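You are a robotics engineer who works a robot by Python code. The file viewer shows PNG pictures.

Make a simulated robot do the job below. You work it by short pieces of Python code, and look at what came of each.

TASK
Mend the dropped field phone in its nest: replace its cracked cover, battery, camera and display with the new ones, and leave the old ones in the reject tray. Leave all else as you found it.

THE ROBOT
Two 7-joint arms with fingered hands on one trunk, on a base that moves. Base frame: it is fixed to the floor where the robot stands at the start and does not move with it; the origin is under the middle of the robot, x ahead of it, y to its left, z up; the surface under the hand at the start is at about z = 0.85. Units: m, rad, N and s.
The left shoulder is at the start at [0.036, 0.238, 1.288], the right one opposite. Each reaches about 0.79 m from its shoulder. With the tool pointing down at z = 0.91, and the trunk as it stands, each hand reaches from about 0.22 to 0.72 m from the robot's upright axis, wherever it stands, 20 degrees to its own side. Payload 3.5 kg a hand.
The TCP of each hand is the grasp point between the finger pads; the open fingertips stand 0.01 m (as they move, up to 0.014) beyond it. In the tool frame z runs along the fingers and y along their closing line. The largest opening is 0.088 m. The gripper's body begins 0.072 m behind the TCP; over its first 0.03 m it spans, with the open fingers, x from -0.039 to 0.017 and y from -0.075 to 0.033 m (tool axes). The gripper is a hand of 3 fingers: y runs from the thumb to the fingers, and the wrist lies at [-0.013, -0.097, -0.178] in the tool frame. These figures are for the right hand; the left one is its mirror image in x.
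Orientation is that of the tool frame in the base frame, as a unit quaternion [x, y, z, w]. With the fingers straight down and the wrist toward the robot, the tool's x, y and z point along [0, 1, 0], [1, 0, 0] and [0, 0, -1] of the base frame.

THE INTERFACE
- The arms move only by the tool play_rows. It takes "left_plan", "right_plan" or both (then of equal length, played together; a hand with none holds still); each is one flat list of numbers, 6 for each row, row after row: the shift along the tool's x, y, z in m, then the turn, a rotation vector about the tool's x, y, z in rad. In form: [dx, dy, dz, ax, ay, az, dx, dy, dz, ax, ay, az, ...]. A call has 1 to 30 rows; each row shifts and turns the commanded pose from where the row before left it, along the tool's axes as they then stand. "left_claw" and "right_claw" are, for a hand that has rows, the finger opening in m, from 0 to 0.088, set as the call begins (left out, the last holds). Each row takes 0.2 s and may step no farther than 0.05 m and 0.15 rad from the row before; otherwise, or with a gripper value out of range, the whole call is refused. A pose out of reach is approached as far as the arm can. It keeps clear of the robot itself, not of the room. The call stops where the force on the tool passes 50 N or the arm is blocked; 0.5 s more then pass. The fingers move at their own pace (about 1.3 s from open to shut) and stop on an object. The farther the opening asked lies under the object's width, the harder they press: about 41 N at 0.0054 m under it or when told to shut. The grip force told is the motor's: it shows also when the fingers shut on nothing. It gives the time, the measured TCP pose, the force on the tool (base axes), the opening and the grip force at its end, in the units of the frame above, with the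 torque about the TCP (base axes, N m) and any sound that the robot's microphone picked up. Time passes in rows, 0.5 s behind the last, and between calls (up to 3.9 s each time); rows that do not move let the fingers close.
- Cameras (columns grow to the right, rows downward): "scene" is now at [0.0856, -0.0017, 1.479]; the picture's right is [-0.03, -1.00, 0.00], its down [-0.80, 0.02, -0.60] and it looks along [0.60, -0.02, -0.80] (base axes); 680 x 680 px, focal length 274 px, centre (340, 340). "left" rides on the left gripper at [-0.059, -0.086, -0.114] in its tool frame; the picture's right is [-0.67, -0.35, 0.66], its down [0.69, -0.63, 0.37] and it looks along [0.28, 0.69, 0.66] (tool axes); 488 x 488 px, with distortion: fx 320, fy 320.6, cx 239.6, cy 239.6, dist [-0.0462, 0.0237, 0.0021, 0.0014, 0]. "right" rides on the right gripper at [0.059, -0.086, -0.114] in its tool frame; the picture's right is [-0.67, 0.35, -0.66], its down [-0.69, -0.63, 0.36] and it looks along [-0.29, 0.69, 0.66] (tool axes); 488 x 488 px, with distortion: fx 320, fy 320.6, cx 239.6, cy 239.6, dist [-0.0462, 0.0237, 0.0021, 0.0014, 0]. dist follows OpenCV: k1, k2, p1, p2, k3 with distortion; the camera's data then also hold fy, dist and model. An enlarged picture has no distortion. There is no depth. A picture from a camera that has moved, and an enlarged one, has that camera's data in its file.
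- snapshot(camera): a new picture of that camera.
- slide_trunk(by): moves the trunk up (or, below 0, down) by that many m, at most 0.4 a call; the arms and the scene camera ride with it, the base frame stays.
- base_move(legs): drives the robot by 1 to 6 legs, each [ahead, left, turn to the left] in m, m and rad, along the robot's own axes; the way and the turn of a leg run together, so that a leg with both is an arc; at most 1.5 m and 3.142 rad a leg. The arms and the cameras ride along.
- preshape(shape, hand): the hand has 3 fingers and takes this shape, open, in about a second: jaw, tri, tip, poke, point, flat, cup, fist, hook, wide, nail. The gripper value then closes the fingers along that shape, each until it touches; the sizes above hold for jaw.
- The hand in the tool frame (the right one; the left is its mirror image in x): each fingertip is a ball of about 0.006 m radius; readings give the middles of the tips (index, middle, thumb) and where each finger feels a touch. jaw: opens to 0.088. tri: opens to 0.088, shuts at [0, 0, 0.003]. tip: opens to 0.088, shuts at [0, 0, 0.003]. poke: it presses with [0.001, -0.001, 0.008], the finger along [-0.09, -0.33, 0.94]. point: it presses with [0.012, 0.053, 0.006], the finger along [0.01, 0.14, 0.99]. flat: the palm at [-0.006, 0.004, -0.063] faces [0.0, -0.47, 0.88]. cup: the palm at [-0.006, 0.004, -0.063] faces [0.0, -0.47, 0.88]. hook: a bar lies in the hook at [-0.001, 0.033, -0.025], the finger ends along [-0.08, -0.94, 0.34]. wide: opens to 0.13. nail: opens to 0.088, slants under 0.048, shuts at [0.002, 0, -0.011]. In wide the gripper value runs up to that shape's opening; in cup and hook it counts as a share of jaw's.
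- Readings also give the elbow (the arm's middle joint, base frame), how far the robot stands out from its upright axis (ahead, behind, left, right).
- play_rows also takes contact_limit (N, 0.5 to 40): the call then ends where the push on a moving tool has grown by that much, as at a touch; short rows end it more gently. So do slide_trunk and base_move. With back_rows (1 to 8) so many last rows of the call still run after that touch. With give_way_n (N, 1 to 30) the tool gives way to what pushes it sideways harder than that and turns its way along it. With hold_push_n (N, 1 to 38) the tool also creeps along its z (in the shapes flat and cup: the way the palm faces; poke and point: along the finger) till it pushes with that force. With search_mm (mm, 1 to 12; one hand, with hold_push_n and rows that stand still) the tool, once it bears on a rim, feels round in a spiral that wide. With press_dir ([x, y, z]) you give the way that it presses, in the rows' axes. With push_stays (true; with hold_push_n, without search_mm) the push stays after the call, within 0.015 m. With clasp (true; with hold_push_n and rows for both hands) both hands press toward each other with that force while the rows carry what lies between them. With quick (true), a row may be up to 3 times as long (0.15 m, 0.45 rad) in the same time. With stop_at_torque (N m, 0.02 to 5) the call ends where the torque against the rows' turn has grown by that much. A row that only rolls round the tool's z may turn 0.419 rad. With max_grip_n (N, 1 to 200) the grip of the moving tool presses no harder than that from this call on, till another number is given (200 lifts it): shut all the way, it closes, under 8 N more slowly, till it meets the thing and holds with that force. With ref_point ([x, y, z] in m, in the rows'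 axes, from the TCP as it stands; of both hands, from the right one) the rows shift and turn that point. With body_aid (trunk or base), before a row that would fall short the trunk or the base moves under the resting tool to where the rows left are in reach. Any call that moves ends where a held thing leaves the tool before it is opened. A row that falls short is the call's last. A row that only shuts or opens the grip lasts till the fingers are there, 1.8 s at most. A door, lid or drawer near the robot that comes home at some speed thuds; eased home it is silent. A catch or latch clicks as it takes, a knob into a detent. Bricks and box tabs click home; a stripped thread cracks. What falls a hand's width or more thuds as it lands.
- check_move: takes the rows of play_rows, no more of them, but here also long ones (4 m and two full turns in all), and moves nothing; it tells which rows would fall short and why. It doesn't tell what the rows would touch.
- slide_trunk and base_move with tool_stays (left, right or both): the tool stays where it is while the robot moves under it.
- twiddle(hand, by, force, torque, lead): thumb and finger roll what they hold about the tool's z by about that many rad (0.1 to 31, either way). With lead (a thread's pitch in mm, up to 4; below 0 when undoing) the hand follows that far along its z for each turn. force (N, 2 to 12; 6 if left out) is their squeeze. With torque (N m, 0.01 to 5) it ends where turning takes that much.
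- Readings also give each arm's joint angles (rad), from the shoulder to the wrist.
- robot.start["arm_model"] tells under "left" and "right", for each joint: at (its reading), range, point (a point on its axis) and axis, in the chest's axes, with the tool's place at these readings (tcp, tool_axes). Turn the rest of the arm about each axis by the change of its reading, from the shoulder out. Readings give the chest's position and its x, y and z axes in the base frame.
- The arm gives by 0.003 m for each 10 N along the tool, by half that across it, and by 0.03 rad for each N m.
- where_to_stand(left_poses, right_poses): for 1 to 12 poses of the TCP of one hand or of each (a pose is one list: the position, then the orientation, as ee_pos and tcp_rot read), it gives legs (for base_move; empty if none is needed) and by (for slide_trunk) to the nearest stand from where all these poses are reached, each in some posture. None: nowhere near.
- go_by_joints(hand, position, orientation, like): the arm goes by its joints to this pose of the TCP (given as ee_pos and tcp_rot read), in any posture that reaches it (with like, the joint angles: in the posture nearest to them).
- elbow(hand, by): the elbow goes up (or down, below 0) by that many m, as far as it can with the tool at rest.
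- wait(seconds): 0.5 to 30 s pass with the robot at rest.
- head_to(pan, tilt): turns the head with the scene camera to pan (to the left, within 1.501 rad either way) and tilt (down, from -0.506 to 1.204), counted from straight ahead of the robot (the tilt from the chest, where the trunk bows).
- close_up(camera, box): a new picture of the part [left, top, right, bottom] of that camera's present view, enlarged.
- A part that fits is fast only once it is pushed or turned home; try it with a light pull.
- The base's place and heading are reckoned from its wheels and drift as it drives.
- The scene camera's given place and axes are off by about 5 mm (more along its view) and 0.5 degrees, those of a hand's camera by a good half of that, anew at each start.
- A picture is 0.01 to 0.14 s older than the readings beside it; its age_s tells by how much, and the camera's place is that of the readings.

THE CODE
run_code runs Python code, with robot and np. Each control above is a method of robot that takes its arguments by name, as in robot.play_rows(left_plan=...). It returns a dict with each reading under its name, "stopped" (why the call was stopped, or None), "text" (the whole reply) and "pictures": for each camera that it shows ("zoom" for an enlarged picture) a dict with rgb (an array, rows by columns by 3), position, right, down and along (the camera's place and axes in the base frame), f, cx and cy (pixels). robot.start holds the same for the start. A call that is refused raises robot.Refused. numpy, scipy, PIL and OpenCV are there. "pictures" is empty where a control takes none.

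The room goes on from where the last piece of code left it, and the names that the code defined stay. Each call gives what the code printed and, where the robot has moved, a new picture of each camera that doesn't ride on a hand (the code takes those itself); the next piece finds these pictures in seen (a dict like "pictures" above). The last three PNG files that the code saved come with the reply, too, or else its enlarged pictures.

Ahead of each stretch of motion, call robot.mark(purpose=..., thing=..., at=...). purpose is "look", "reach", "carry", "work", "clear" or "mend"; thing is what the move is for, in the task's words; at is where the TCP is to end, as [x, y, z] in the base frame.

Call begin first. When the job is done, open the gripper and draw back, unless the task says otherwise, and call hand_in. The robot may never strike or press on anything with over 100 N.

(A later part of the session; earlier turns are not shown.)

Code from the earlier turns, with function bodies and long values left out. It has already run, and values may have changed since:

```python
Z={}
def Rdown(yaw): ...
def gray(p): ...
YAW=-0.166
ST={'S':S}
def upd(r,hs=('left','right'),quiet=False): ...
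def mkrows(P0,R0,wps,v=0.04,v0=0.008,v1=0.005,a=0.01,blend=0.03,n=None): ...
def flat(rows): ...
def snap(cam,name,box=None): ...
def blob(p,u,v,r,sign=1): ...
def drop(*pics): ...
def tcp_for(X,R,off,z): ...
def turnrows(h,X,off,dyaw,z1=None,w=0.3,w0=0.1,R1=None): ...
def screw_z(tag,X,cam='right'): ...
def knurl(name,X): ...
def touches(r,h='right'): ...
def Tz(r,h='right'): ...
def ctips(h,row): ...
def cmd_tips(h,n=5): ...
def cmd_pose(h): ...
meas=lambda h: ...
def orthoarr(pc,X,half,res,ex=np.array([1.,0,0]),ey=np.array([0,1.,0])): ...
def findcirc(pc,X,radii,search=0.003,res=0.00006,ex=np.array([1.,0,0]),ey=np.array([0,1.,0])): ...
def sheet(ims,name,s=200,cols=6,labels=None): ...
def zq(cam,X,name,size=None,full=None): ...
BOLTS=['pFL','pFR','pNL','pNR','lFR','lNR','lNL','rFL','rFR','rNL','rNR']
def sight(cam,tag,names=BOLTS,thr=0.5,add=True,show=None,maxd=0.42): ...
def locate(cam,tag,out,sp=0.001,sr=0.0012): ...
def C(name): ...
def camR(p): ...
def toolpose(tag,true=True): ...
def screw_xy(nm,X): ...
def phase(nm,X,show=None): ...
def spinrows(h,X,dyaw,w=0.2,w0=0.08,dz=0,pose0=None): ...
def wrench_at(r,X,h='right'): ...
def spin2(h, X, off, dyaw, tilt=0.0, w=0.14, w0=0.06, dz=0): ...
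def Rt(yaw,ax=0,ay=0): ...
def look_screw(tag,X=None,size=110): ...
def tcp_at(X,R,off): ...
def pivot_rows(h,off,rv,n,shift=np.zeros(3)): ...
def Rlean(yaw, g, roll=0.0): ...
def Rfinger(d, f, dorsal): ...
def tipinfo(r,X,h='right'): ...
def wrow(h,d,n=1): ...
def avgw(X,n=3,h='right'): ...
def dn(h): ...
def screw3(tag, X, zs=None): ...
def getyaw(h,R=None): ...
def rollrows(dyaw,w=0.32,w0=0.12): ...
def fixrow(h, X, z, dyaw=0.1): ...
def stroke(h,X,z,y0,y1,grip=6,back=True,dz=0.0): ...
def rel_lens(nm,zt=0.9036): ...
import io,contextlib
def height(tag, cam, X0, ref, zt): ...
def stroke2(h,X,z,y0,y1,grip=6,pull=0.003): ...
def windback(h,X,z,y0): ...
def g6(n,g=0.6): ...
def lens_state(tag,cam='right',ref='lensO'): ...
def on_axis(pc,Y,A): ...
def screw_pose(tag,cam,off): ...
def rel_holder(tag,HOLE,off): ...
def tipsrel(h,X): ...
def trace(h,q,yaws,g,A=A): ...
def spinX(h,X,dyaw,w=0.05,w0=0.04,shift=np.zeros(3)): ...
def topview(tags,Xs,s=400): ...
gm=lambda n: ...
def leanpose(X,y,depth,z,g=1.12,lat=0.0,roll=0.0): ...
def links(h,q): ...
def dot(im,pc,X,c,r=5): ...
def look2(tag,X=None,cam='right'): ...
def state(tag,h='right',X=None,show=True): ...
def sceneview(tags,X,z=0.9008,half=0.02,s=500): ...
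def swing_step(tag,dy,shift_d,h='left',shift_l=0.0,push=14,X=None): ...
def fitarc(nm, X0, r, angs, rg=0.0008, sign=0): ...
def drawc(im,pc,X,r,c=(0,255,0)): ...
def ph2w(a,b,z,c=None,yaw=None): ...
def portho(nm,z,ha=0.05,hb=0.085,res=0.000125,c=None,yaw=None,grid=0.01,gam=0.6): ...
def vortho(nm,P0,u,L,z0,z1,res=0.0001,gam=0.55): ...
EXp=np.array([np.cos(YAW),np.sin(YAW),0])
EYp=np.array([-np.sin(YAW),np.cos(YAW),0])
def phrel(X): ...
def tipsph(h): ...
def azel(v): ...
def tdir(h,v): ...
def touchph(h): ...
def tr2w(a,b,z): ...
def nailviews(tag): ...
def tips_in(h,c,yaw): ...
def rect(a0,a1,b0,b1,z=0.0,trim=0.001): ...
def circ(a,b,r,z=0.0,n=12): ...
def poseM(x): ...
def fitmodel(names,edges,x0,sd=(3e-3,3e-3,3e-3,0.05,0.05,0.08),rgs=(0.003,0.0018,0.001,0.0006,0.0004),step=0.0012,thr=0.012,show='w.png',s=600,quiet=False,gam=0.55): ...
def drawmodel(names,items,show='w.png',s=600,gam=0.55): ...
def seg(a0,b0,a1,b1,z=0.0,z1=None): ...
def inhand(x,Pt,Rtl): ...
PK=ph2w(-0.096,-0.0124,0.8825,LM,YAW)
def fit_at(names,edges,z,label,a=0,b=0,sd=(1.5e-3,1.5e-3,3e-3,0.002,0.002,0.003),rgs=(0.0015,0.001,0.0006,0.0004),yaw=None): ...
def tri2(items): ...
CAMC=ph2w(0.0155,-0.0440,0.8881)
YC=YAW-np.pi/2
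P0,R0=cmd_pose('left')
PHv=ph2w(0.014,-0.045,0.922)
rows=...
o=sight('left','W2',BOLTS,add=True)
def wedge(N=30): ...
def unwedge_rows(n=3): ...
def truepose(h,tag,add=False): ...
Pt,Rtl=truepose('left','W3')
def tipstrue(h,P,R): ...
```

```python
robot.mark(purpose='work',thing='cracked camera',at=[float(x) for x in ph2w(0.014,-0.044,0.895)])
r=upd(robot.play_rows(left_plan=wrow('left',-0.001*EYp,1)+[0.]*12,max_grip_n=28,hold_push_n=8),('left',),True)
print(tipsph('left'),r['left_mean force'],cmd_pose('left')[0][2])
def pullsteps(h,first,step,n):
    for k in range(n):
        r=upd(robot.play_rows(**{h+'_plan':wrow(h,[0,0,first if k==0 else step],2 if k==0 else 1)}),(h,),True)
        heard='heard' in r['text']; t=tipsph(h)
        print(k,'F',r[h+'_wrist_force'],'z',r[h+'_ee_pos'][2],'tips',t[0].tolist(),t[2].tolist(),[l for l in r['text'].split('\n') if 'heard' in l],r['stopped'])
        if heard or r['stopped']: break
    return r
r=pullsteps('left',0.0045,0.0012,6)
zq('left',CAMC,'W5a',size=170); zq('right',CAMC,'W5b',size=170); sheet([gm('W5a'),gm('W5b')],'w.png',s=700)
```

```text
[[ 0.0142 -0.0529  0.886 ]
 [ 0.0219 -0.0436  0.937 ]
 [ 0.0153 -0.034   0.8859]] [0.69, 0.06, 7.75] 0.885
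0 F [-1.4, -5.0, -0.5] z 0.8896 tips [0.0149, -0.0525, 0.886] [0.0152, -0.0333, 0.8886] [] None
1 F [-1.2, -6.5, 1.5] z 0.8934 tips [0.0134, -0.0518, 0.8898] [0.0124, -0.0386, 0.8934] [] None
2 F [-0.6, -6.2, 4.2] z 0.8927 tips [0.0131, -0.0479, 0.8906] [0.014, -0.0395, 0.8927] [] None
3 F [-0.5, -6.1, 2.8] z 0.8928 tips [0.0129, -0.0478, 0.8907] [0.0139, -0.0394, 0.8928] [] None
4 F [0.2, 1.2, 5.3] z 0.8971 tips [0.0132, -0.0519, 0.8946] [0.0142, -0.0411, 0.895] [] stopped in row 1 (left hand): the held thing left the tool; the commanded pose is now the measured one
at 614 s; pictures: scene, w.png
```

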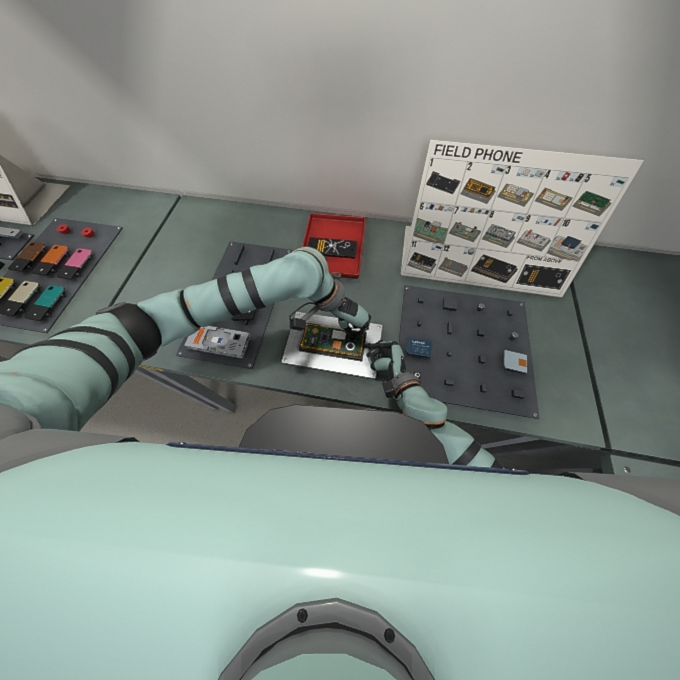

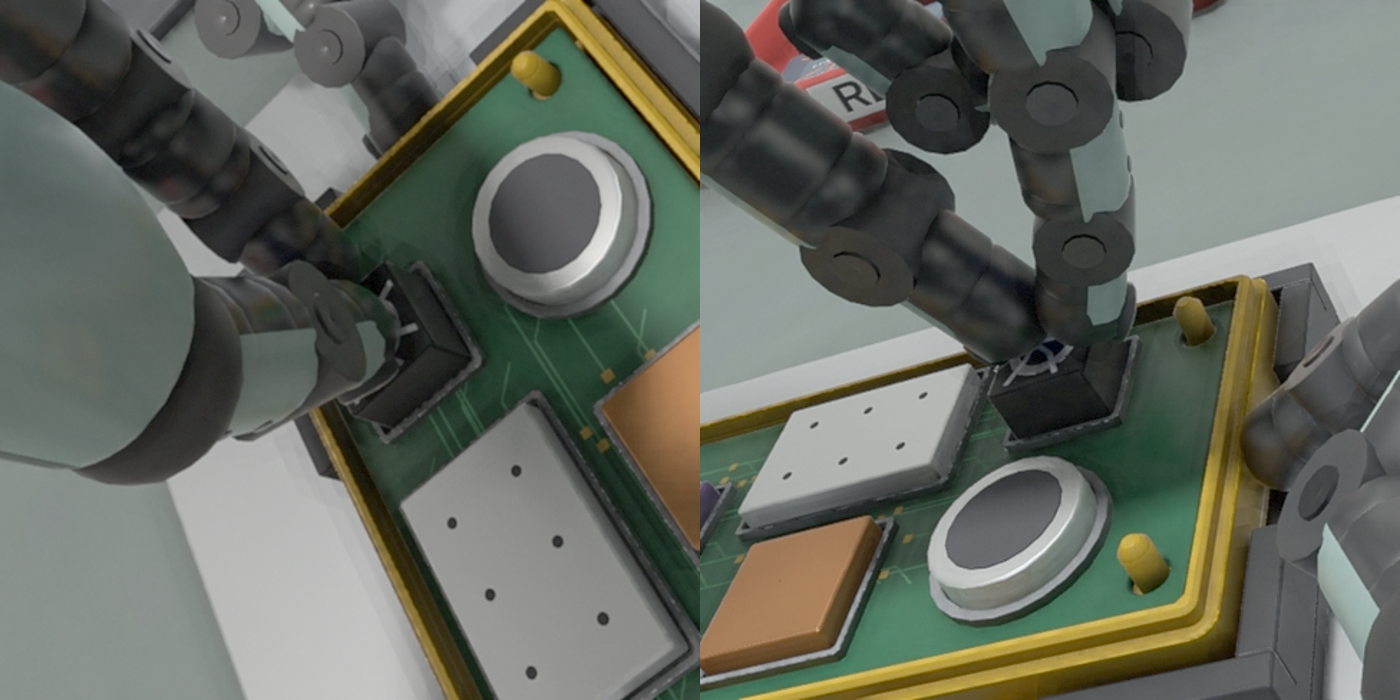

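```python
robot.mark(purpose='mend',thing='cracked camera',at=[float(x) for x in ph2w(0.014,-0.044,0.876)])
P0,R0=cmd_pose('left'); print(phrel(P0))
r=upd(robot.play_rows(left_plan=wrow('left',[0,0,0.016],3),left_claw=0.02,max_grip_n=6),('left',),True)
upd(robot.preshape(shape='nail',hand='left'),('left',),True)
r=upd(robot.play_rows(left_plan=[0.]*24+wrow('left',[0,0,-0.022],5),left_claw=0.018),('left',))
Pt,Rtl=truepose('left','W6'); print(tipstrue('left',Pt,Rtl))
zq('left',CAMC,'W6a',size=150); zq('right',CAMC+[0,0,0.006],'W6b',size=130); sheet([gm('W6a'),gm('W6b')],'w.png',s=700)
```

```text
[ 0.0146 -0.0443  0.895 ]
t 622.2 stopped: None
left [ 0.5695 -0.0048  0.8901] yaw -1.735 zax [-0.    -0.002 -1.   ] F [-0.5, -0.8, -0.6] T [0.01, -0.02, -0.06] w 0.0181 gf 0.0 q [ 0.71  0.5  -1.02  1.7   1.55 -1.23 -0.3 ] tips [[-0.0013, 0.0156, -0.01], [0.0081, -0.0031, -0.04], [-0.0007, -0.0158, -0.0113]]
  | right_touch: [[0.0022, 0.0061, 0.0091], -, -]
  | left joints allow a turn about the tool's z of: [3.84, -1.92]
W6 left 2 bolts; true TCP (phone frame) [ 0.0146 -0.0453  0.8893] cmd [ 0.0147 -0.0445  0.889 ]
[[ 0.0133 -0.0608  0.8993]
 [ 0.0227 -0.042   0.9293]
 [ 0.0139 -0.0294  0.9005]]
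at 622 s; pictures: scene, w.png
```

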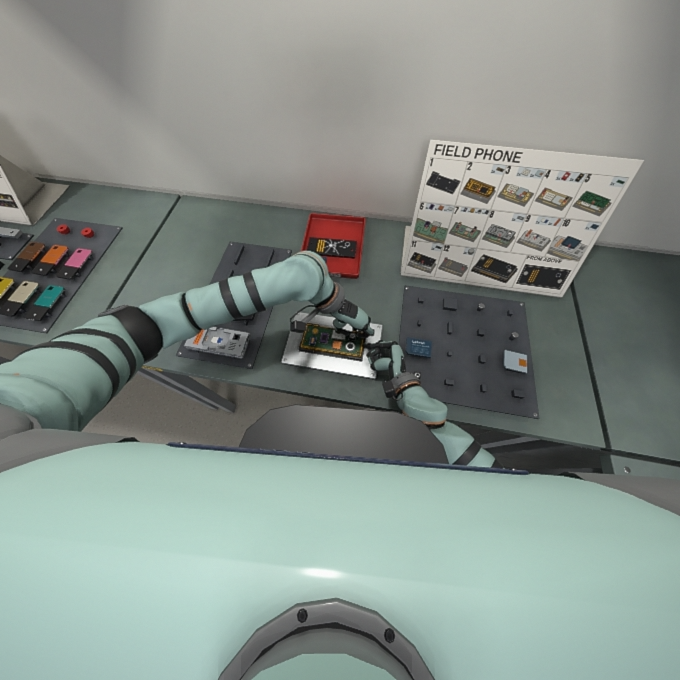

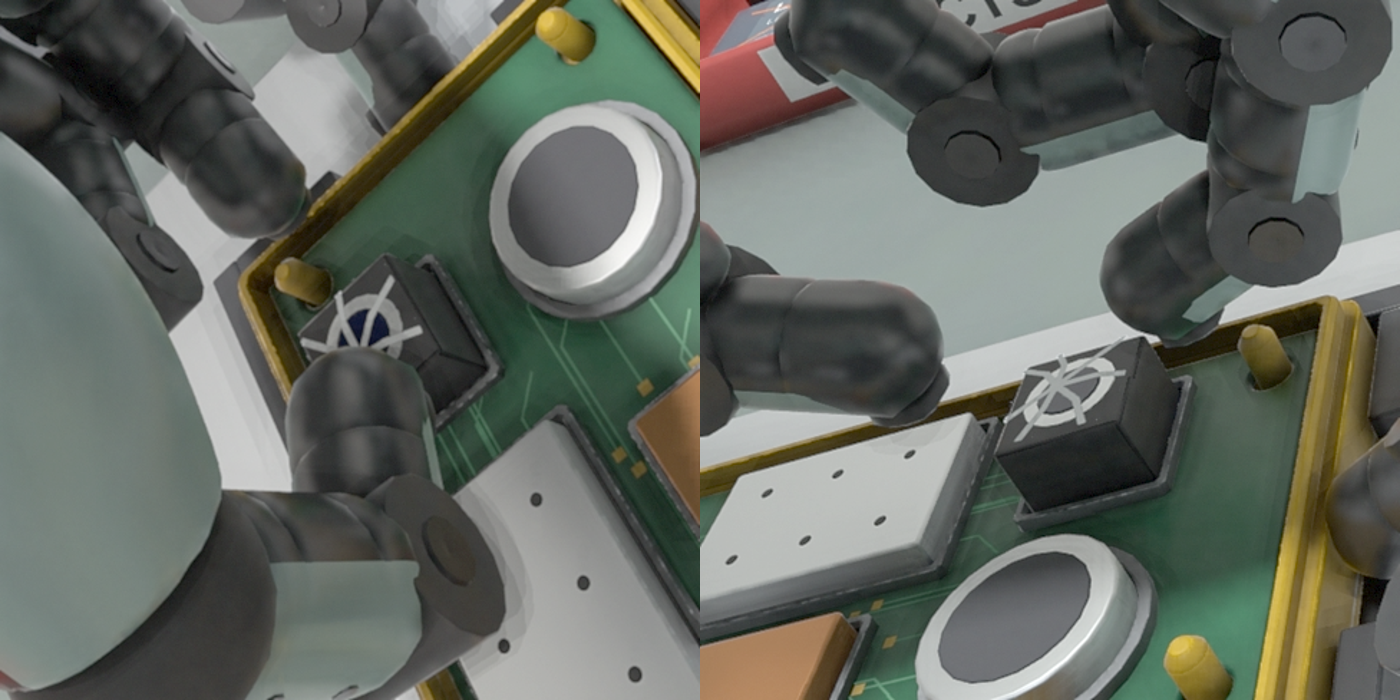

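```python
p=snap('scene','s0'); 
q=zq('scene',ph2w(0,0,0.88),'s1',size=113)
snap('left','l0'); snap('right','r0')
zq('right',CAMC if np.size(CAMC)==3 and abs(CAMC[0])>0.3 else ph2w(0.0155,-0.044,0.888),'r1',size=130)
zq('left',ph2w(0.0155,-0.044,0.888),'l1',size=130)
g=lambda n,gam=0.6:(255*(Z[n]['rgb']/255.)**gam).astype(np.uint8)
sheet([g('s0'),g('s1')],'a.png',s=680,cols=2)
sheet([g('l0'),g('r0'),g('l1'),g('r1')],'b.png',s=600,cols=2)
print(CAMC, ST['S']['text'])
```

```text
[ 0.5704 -0.0049  0.8881] time_s: 622.2
left_ee_pos: [0.5695, -0.0048, 0.8901]
left_tcp_rot: [0.997, -0.082, 0.0, 0.001]
left_wrist_force: [-0.5, -0.8, -0.6]
left_ft_torque: [0.01, -0.02, -0.06]
left_grip_width: 0.0181
left_gripper_force: 0.0
left_shape: nail
left_fingertips: [[-0.0013, 0.0156, -0.01], [0.0081, -0.0031, -0.04], [-0.0007, -0.0158, -0.0113]]
left_joint angles: [0.712, 0.504, -1.016, 1.695, 1.553, -1.234, -0.304]
left_elbow: [0.4709, 0.3546, 1.0787]
right_ee_pos: [0.5438, -0.0328, 0.8762]
right_tcp_rot: [0.723, 0.424, 0.471, -0.274]
right_wrist_force: [-8.5, -27.1, 10.1]
right_still pressing with: 30
right_ft_torque: [0.05, -0.07, -0.28]
right_grip_width: 0.0001
right_gripper_force: 0.0
right_shape: poke
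right_fingertips: [[0.0005, 0.0032, 0.0033], [-0.006, -0.0029, -0.0407], [0.0052, -0.0037, -0.0335]]
right_touch: [[0.0022, 0.0061, 0.0091], -, -]
right_joint angles: [-0.197, 0.407, -0.78, 1.916, -0.703, -0.482, 2.456]
right_elbow: [0.1648, -0.3111, 0.9971]
left joints allow a turn about the tool's z of: [3.84, -1.92]
trunk travel left (down, up): [-0.352, 0.102]
robot x, y, heading: [0.2166, 0.0258, -0.06]
stands out: [0.43, 0.259, 0.402, 0.417]
chest position: [0.1949, 0.0226, 1.277]
chest axes: [[0.9978, -0.0603, -0.0281], [0.0605, 0.9982, 0.0055], [0.0278, -0.0072, 0.9996]]
head pan, tilt: [0.079, 1.098]
at 622 s; pictures: r0.png, a.png, b.png
```

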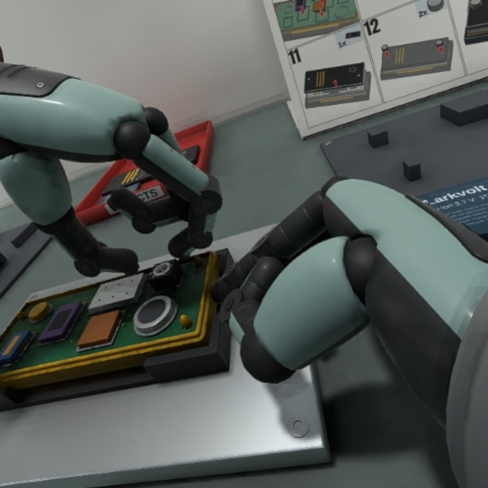

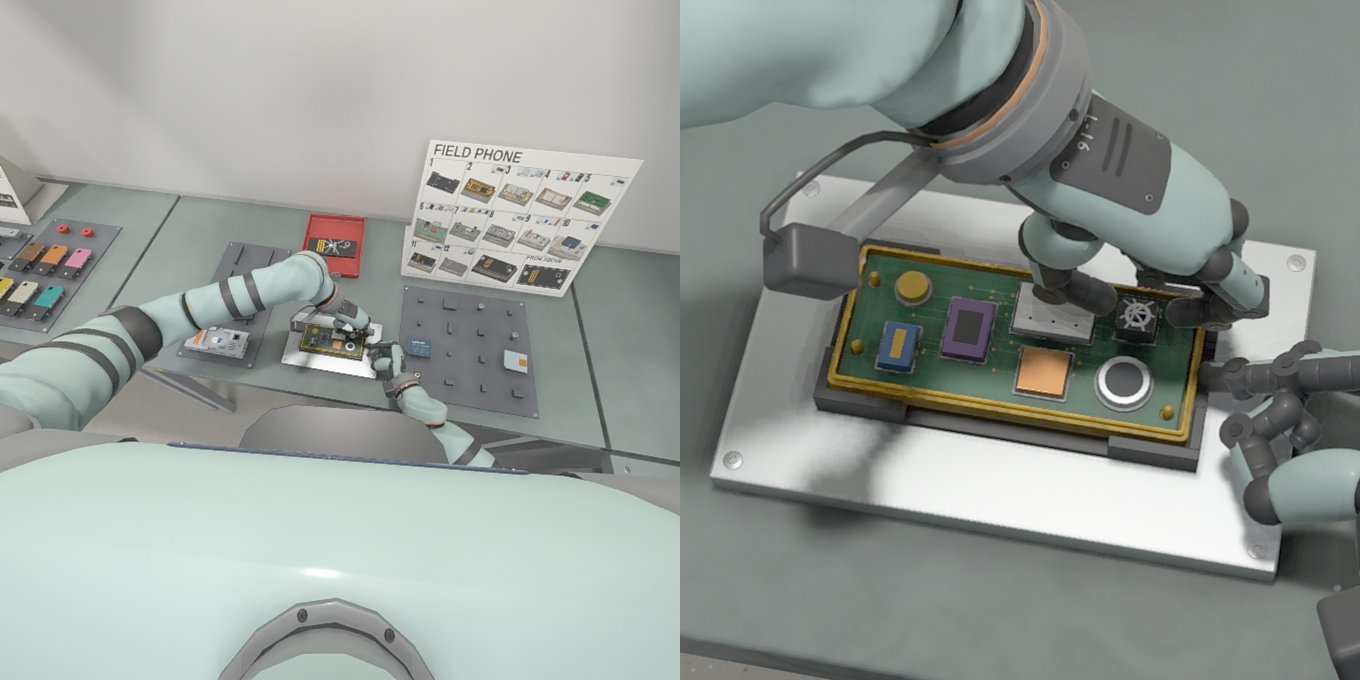

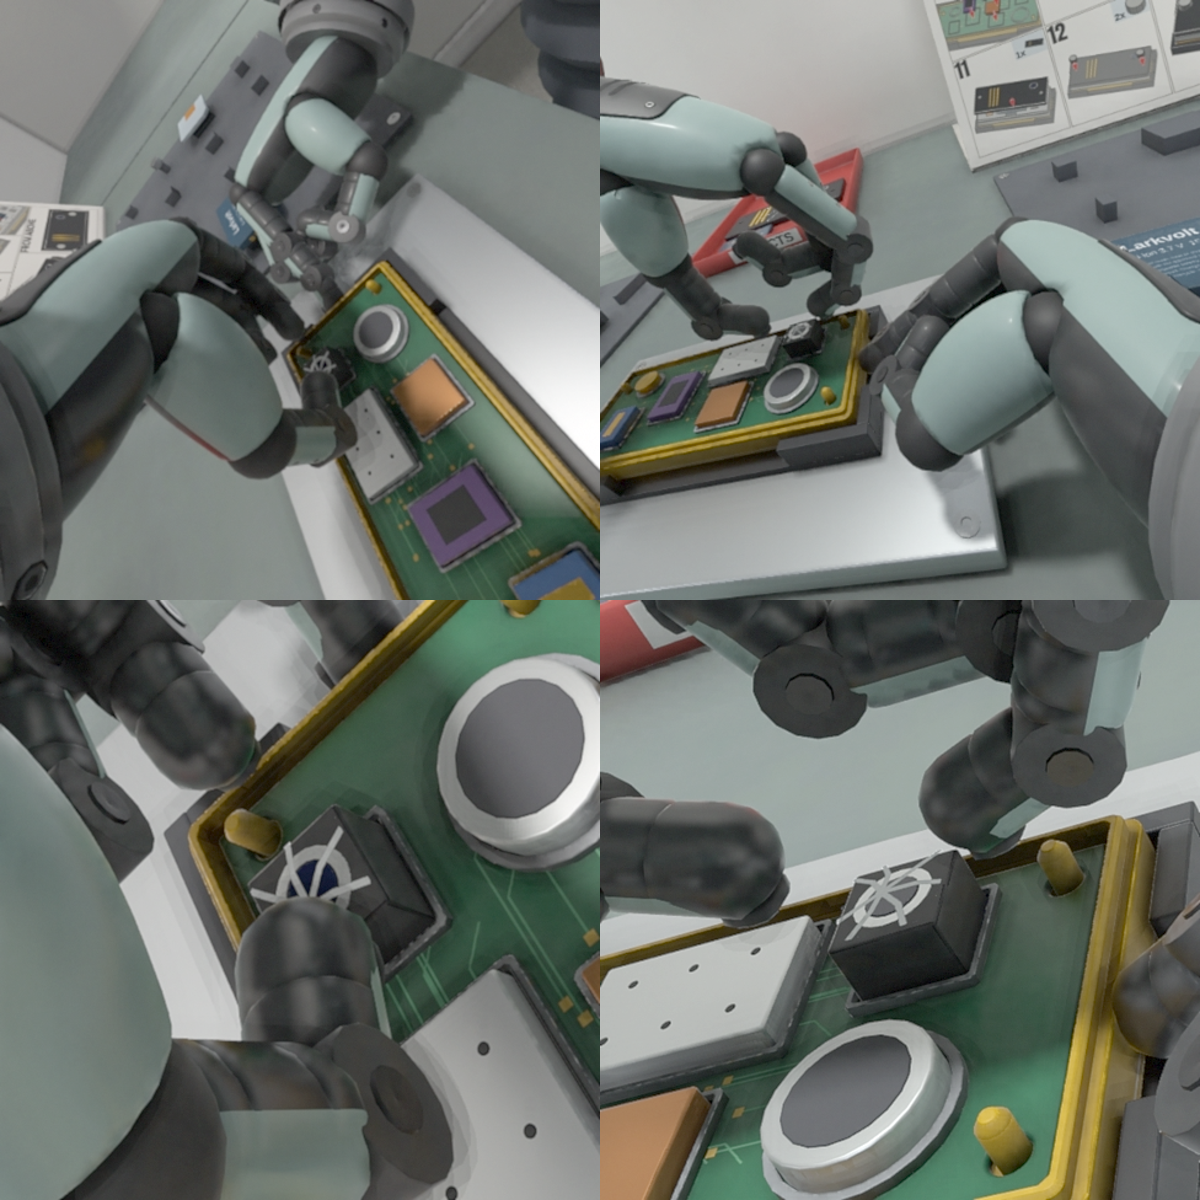

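```python
ims=[]
for i,b in enumerate([(420,160,533,273),(500,165,613,278),(540,170,653,283)]):
    snap('scene','post%d'%i,b)
sheet([Z['post0']['rgb'],Z['post1']['rgb']],'a.png',s=900,cols=2)
```

```text
at 622 s; pictures: post1.png, post2.png, a.png
```

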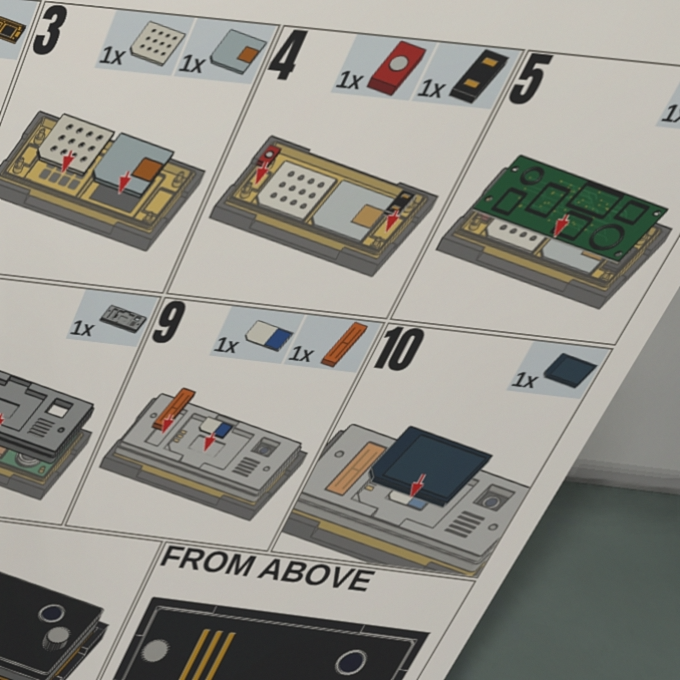

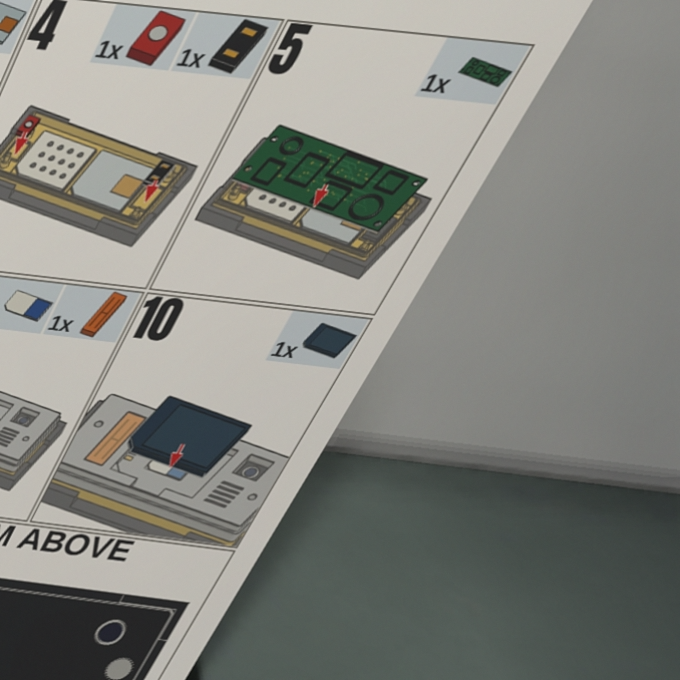

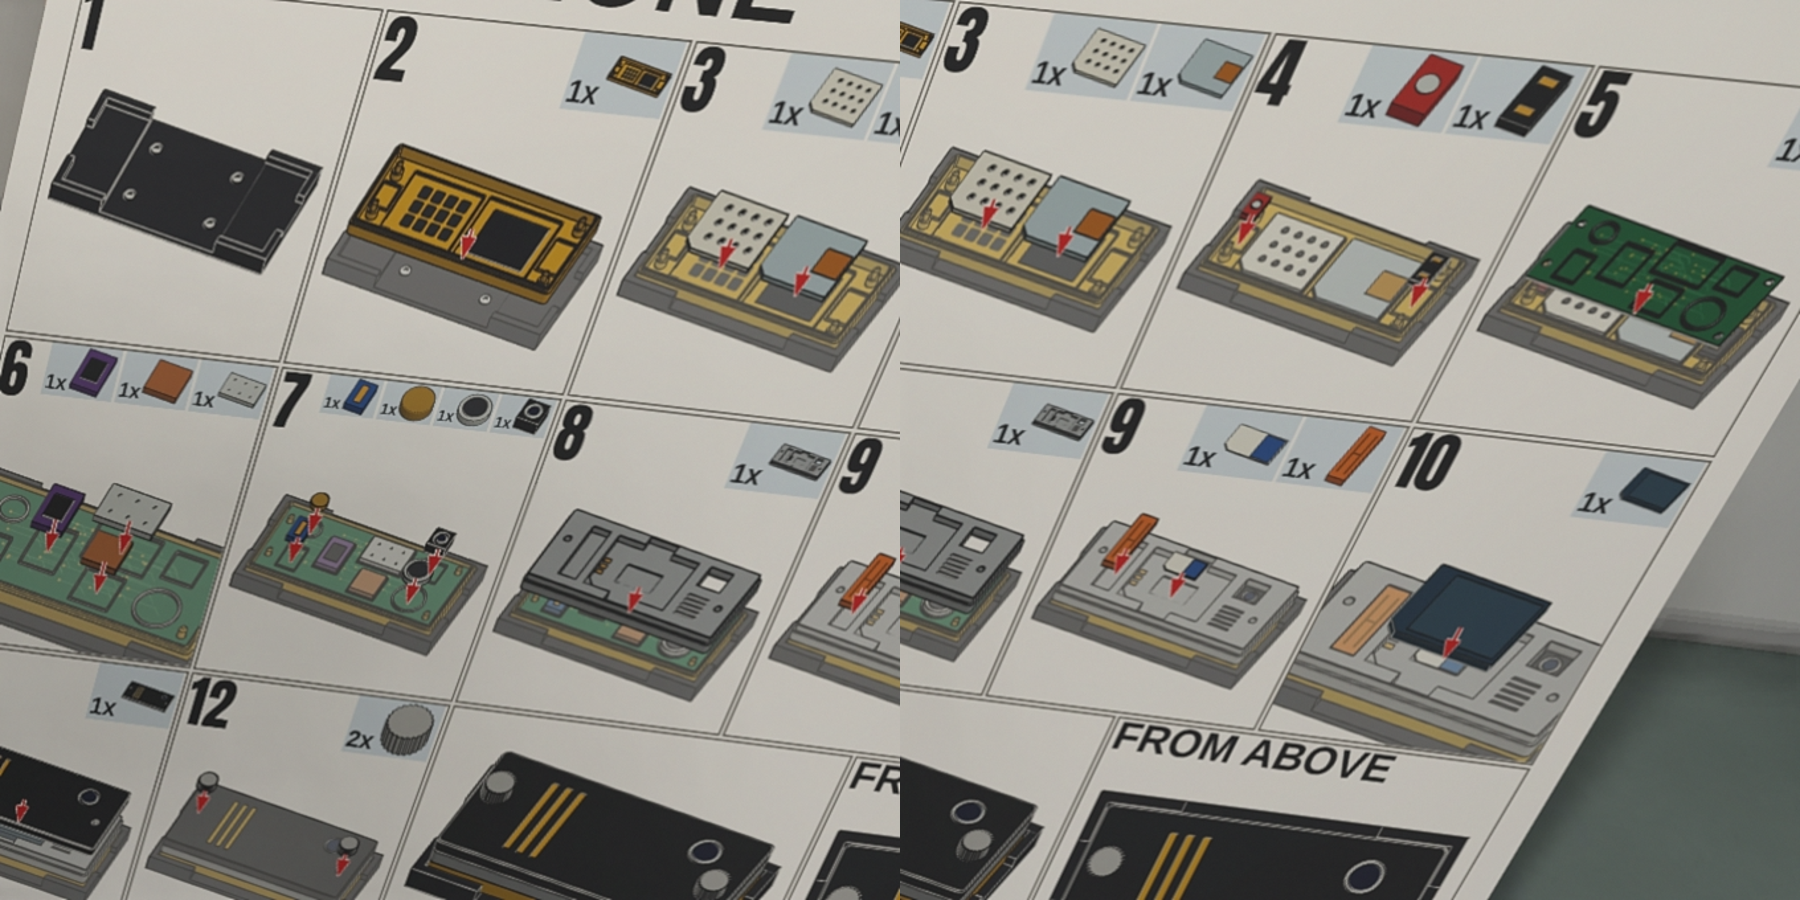

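```python
robot.mark(purpose='reach',thing='old camera',at=[float(x) for x in ph2w(0.0152,-0.0448,0.877)])
r=upd(robot.play_rows(left_plan=wrow('left',0.0006*EXp+0.0004*EYp+[0,0,-0.006],2)+wrow('left',[0,0,-0.009],5),contact_limit=3.0),('left',))
print(tipsph('left'),touchph('left'))
zq('right',ph2w(0.0155,-0.044,0.885),'r1',size=110); zq('left',ph2w(0.0155,-0.044,0.885),'l1',size=110); zq('scene',ph2w(0.0155,-0.044,0.885),'s1',size=50)
sheet([g('l1'),g('r1'),g('s1')],'b.png',s=600,cols=3)
```

```text
t 624.1 stopped: stopped in row 7 (left hand): the force on the tool changed by as much as was asked; the commanded pose now lies on the row's line, as far along as the tool got
left [ 0.5707 -0.0053  0.8777] yaw -1.735 zax [-0.    -0.002 -1.   ] F [0.2, -0.6, 0.4] T [0.0, 0.0, -0.02] w 0.0182 gf 0.2 q [ 0.7   0.49 -1.02  1.66  1.54 -1.22 -0.34] tips [[-0.0013, 0.0156, -0.01], [0.0081, -0.0031, -0.04], [-0.0025, -0.016, -0.0119]]
  | left_touch: [-, -, [-0.0027, -0.0167, -0.0053]]
  | right_touch: [[0.0024, 0.006, 0.0083], -, -]
  | left joints allow a turn about the tool's z of: [3.84, -1.92]
  | stopped in row 7 (left hand): the force on the tool changed by as much as was asked; the commanded pose now lies on the row's line, as far along as the tool got
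[[ 0.0146 -0.0599  0.8877]
 [ 0.024  -0.0412  0.9177]
 [ 0.0133 -0.0283  0.8896]] [None, None, array([ 0.0131, -0.0276,  0.883 ])]
at 624 s; pictures: scene, b.png
```

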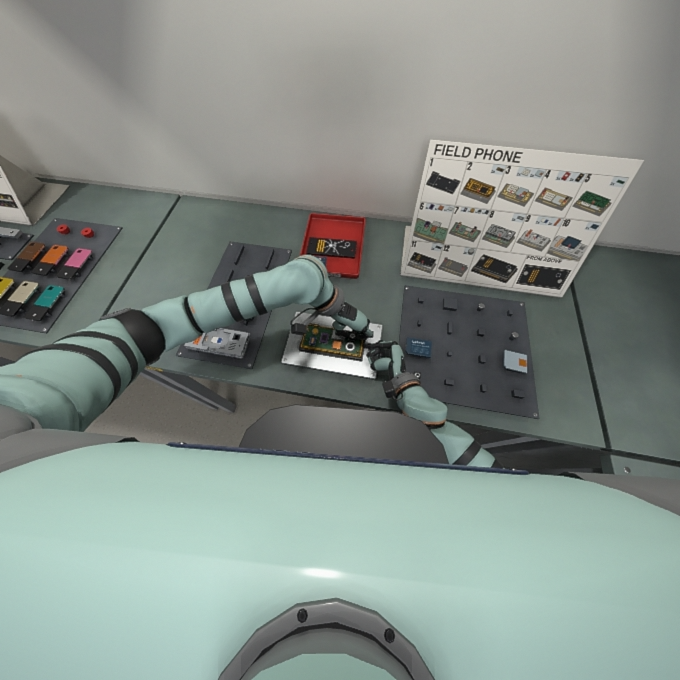

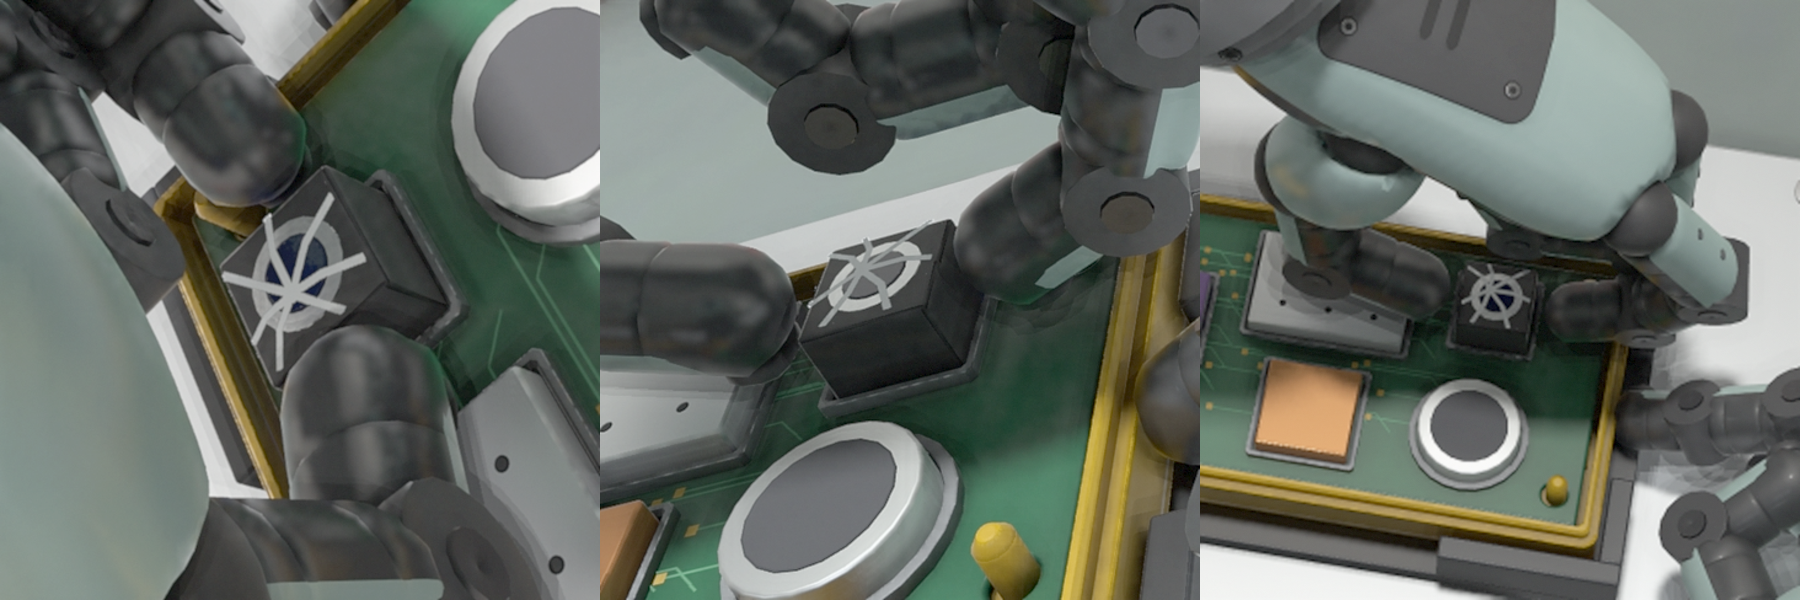

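```python
robot.mark(purpose='work',thing='old camera',at=[float(x) for x in ph2w(0.0152,-0.0448,0.876)])
r=upd(robot.play_rows(left_plan=[0.]*6*6,left_claw=0.0,max_grip_n=8,hold_push_n=5),('left',))
print(tipsph('left'),touchph('left'))
zq('right',ph2w(0.0155,-0.044,0.885),'r1',size=110); zq('left',ph2w(0.0155,-0.044,0.885),'l1',size=110); zq('scene',ph2w(0.0155,-0.044,0.885),'s1',size=50)
sheet([g('l1'),g('r1'),g('s1')],'b.png',s=600,cols=3)
```

```text
t 626.8 stopped: None
left [ 0.5701 -0.0051  0.8755] yaw -1.735 zax [-0.    -0.004 -1.   ] F [1.4, -3.2, 3.9] T [0.0, 0.0, 0.01] w 0.0108 gf 8.4 q [ 0.7   0.49 -1.02  1.66  1.54 -1.21 -0.35] tips [[-0.002, 0.0092, -0.0113], [0.0078, -0.0023, -0.0485], [-0.0015, -0.0131, -0.0117]]
  | left_mean force: [0.86, -1.72, 4.95]
  | left_touch: [[0.0001, 0.0066, -0.0073], -, [-0.001, -0.009, -0.01]]
  | right_mean force: [-8.63, -27.09, 10.02]
  | right_touch: [[0.0025, 0.0054, 0.008], -, -]
  | left joints allow a turn about the tool's z of: [3.84, -1.92]
[[ 0.0133 -0.0534  0.8868]
 [ 0.023  -0.0417  0.924 ]
 [ 0.0137 -0.0311  0.8871]] [array([ 0.0154, -0.0508,  0.8828]), None, array([ 0.0142, -0.0352,  0.8855])]
at 627 s; pictures: scene, b.png
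```

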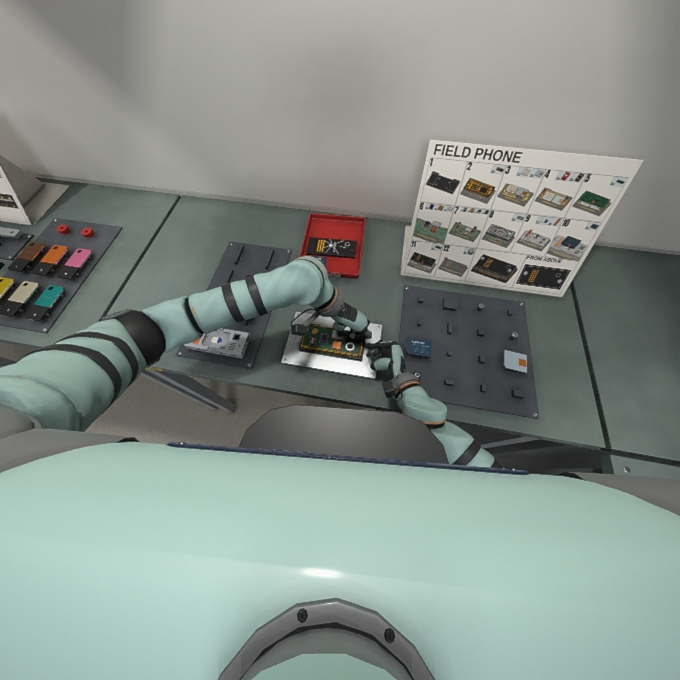

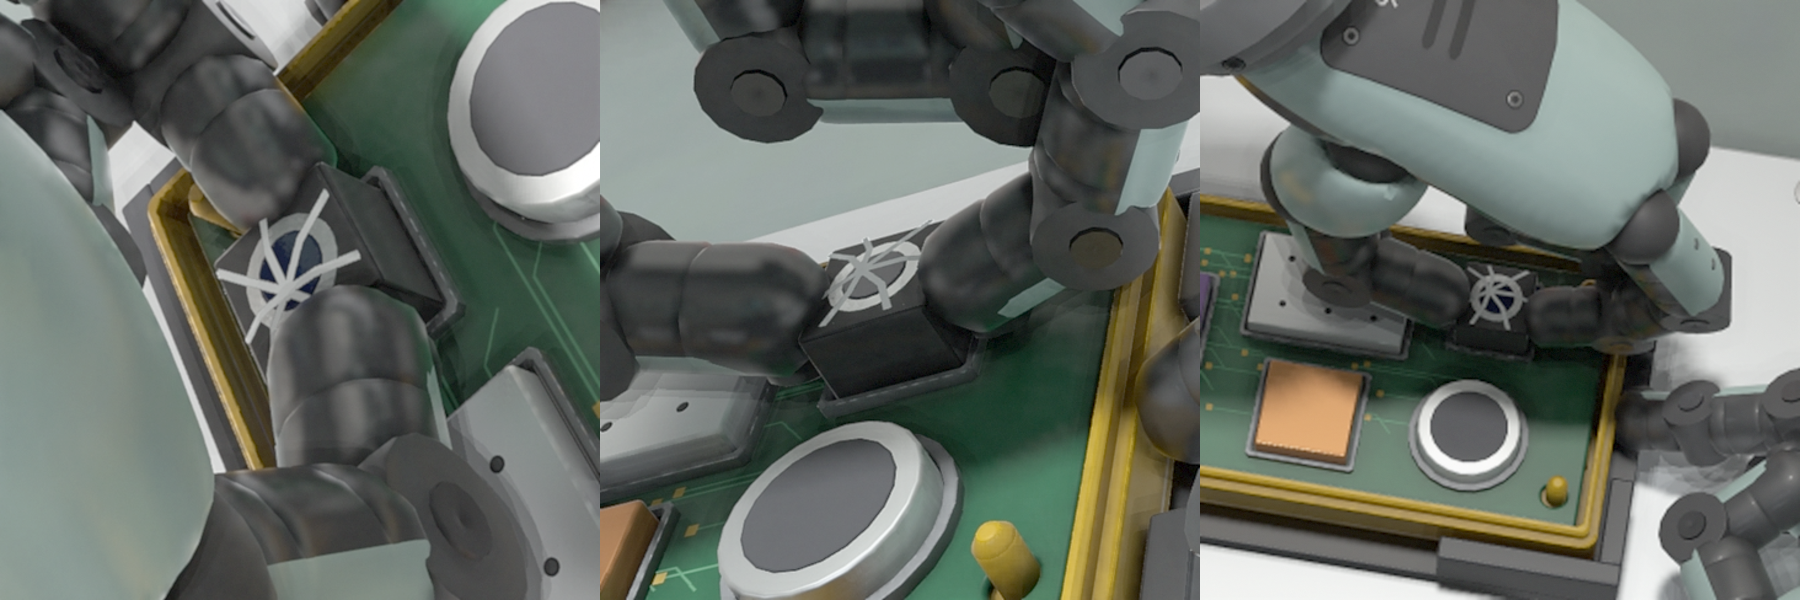

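```python
robot.mark(purpose='work',thing='old camera',at=[float(x) for x in ph2w(0.0152,-0.0448,0.886)])
r=upd(robot.play_rows(left_plan=[0.]*6*2+wrow('left',[0,0,0.007],2),left_claw=0.0,max_grip_n=24),('left',))
print(tipsph('left'),touchph('left'))
if 'heard' not in r['text'] and r['left_wrist_force'][2]<-2: r=pullsteps('left',0.002,0.002,3)
print(tipsph('left'),touchph('left'))
zq('right',ph2w(0.0155,-0.044,0.885),'r1',size=130); zq('left',ph2w(0.0155,-0.044,0.885),'l1',size=130); zq('scene',ph2w(0.0,-0.02,0.885),'s1',size=80)
sheet([g('l1'),g('r1'),g('s1')],'b.png',s=600,cols=3)
```

```text
t 628.1 stopped: None
left [ 0.5686 -0.0054  0.8807] yaw -1.735 zax [-0.    -0.002 -1.   ] F [-0.5, -0.5, -0.7] T [0.0, 0.0, -0.06] w 0.0083 gf 24.3 q [ 0.7   0.5  -1.02  1.67  1.55 -1.22 -0.33] tips [[-0.0024, 0.01, -0.01], [0.0078, -0.0023, -0.0485], [-0.0018, -0.0118, -0.0118]]
  | left_touch: [[0.0002, 0.0059, -0.006], -, [0.0003, -0.0083, -0.0071]]
  | right_touch: [[0.0022, 0.0051, 0.0092], -, -]
  | left joints allow a turn about the tool's z of: [3.84, -1.92]
[[ 0.0114 -0.0548  0.8907]
 [ 0.0216 -0.0424  0.9292]
 [ 0.012  -0.033   0.8925]] [array([ 0.014 , -0.0507,  0.8867]), None, array([ 0.0141, -0.0365,  0.8878])]
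[[ 0.0114 -0.0548  0.8907]
 [ 0.0216 -0.0424  0.9292]
 [ 0.012  -0.033   0.8925]] [array([ 0.014 , -0.0507,  0.8867]), None, array([ 0.0141, -0.0365,  0.8878])]
at 628 s; pictures: scene, b.png
```

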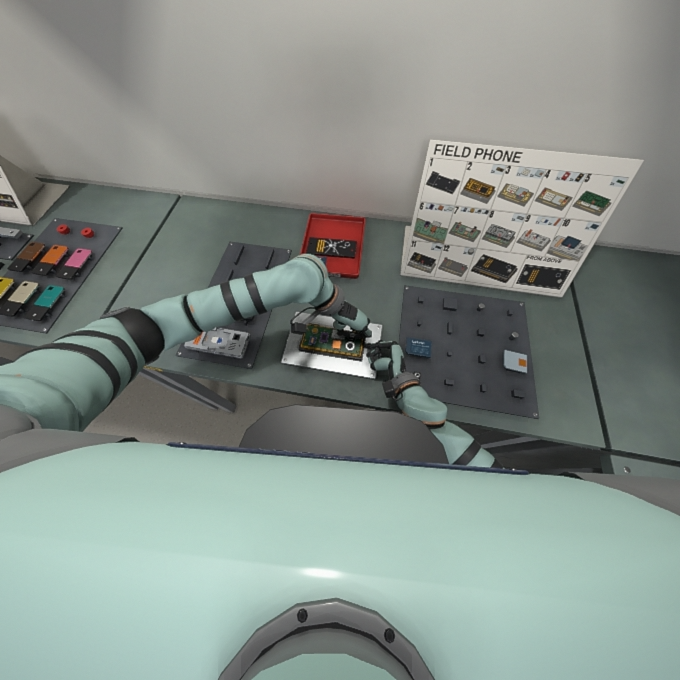

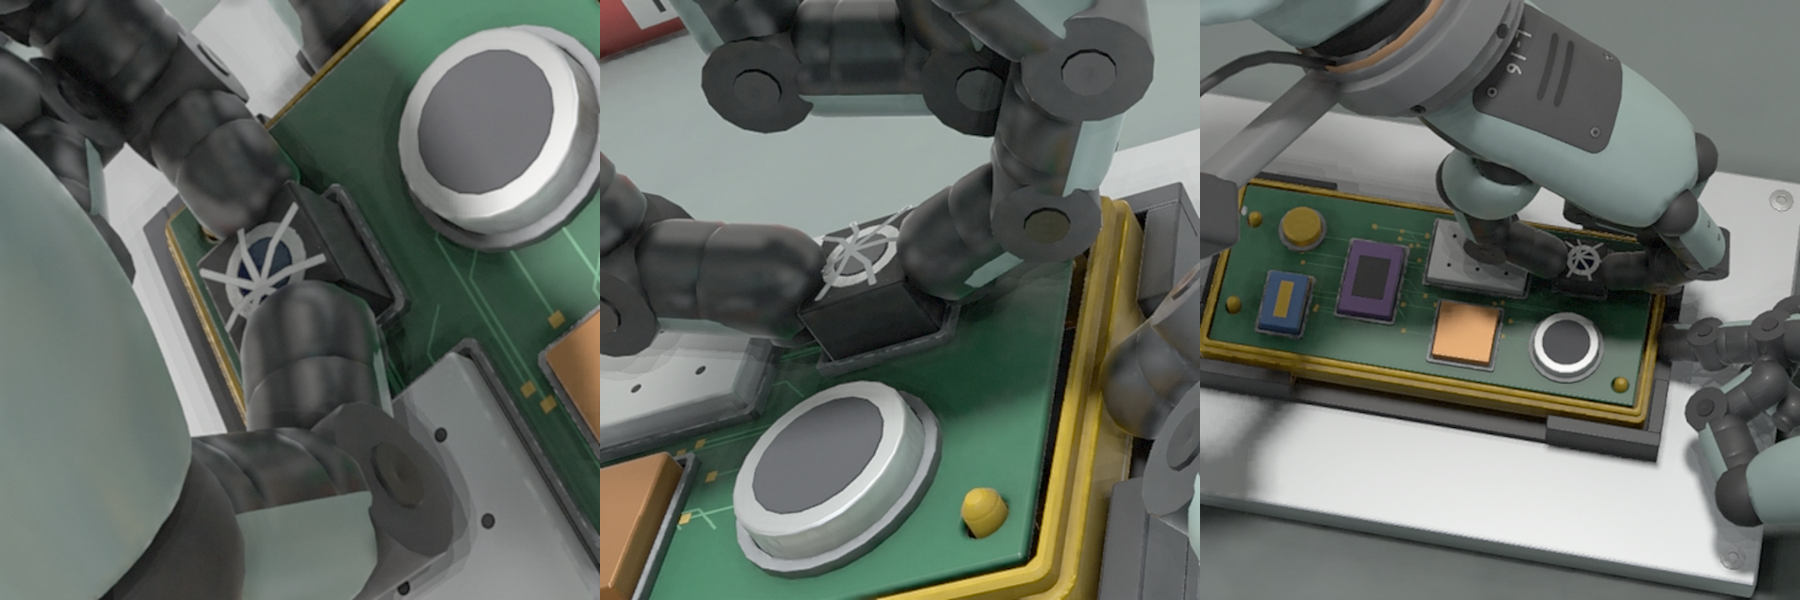

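```python
robot.mark(purpose='carry',thing='circuit board, out of the shell',at=[float(x) for x in ph2w(0.0145,-0.0448,0.892)])
r=upd(robot.play_rows(left_plan=wrow('left',0.0006*EXp+[0,0,0.010],4),contact_limit=4),('left',))
print(tipsph('left'),touchph('left'))
zq('right',ph2w(0.0,-0.02,0.885),'r1',size=230); zq('left',ph2w(0.0,-0.0,0.885),'l1',size=300); zq('scene',ph2w(0.0,0.0,0.885),'s1',size=80)
sheet([g('l1'),g('r1'),g('s1')],'b.png',s=660,cols=3)
```

```text
t 629.5 stopped: None
left [ 0.5704 -0.0048  0.8903] yaw -1.735 zax [-0.    -0.004 -1.   ] F [-0.1, -0.2, 0.6] T [-0.02, 0.02, 0.02] w 0.0075 gf 24.1 q [ 0.72  0.51 -1.02  1.7   1.56 -1.23 -0.31] tips [[-0.0024, 0.01, -0.01], [0.0078, -0.0023, -0.0485], [-0.0022, -0.0115, -0.011]]
  | left_touch: [[0.0008, 0.0058, -0.0061], -, [0.0001, -0.0077, -0.0073]]
  | right_touch: [[0.0021, 0.0066, 0.0082], -, -]
  | left joints allow a turn about the tool's z of: [3.84, -1.92]
[[ 0.0131 -0.0539  0.9003]
 [ 0.0233 -0.0414  0.9388]
 [ 0.0133 -0.0324  0.9013]] [array([ 0.0163, -0.0497,  0.8964]), None, array([ 0.0156, -0.0362,  0.8976])]
at 629 s; pictures: scene, b.png
```

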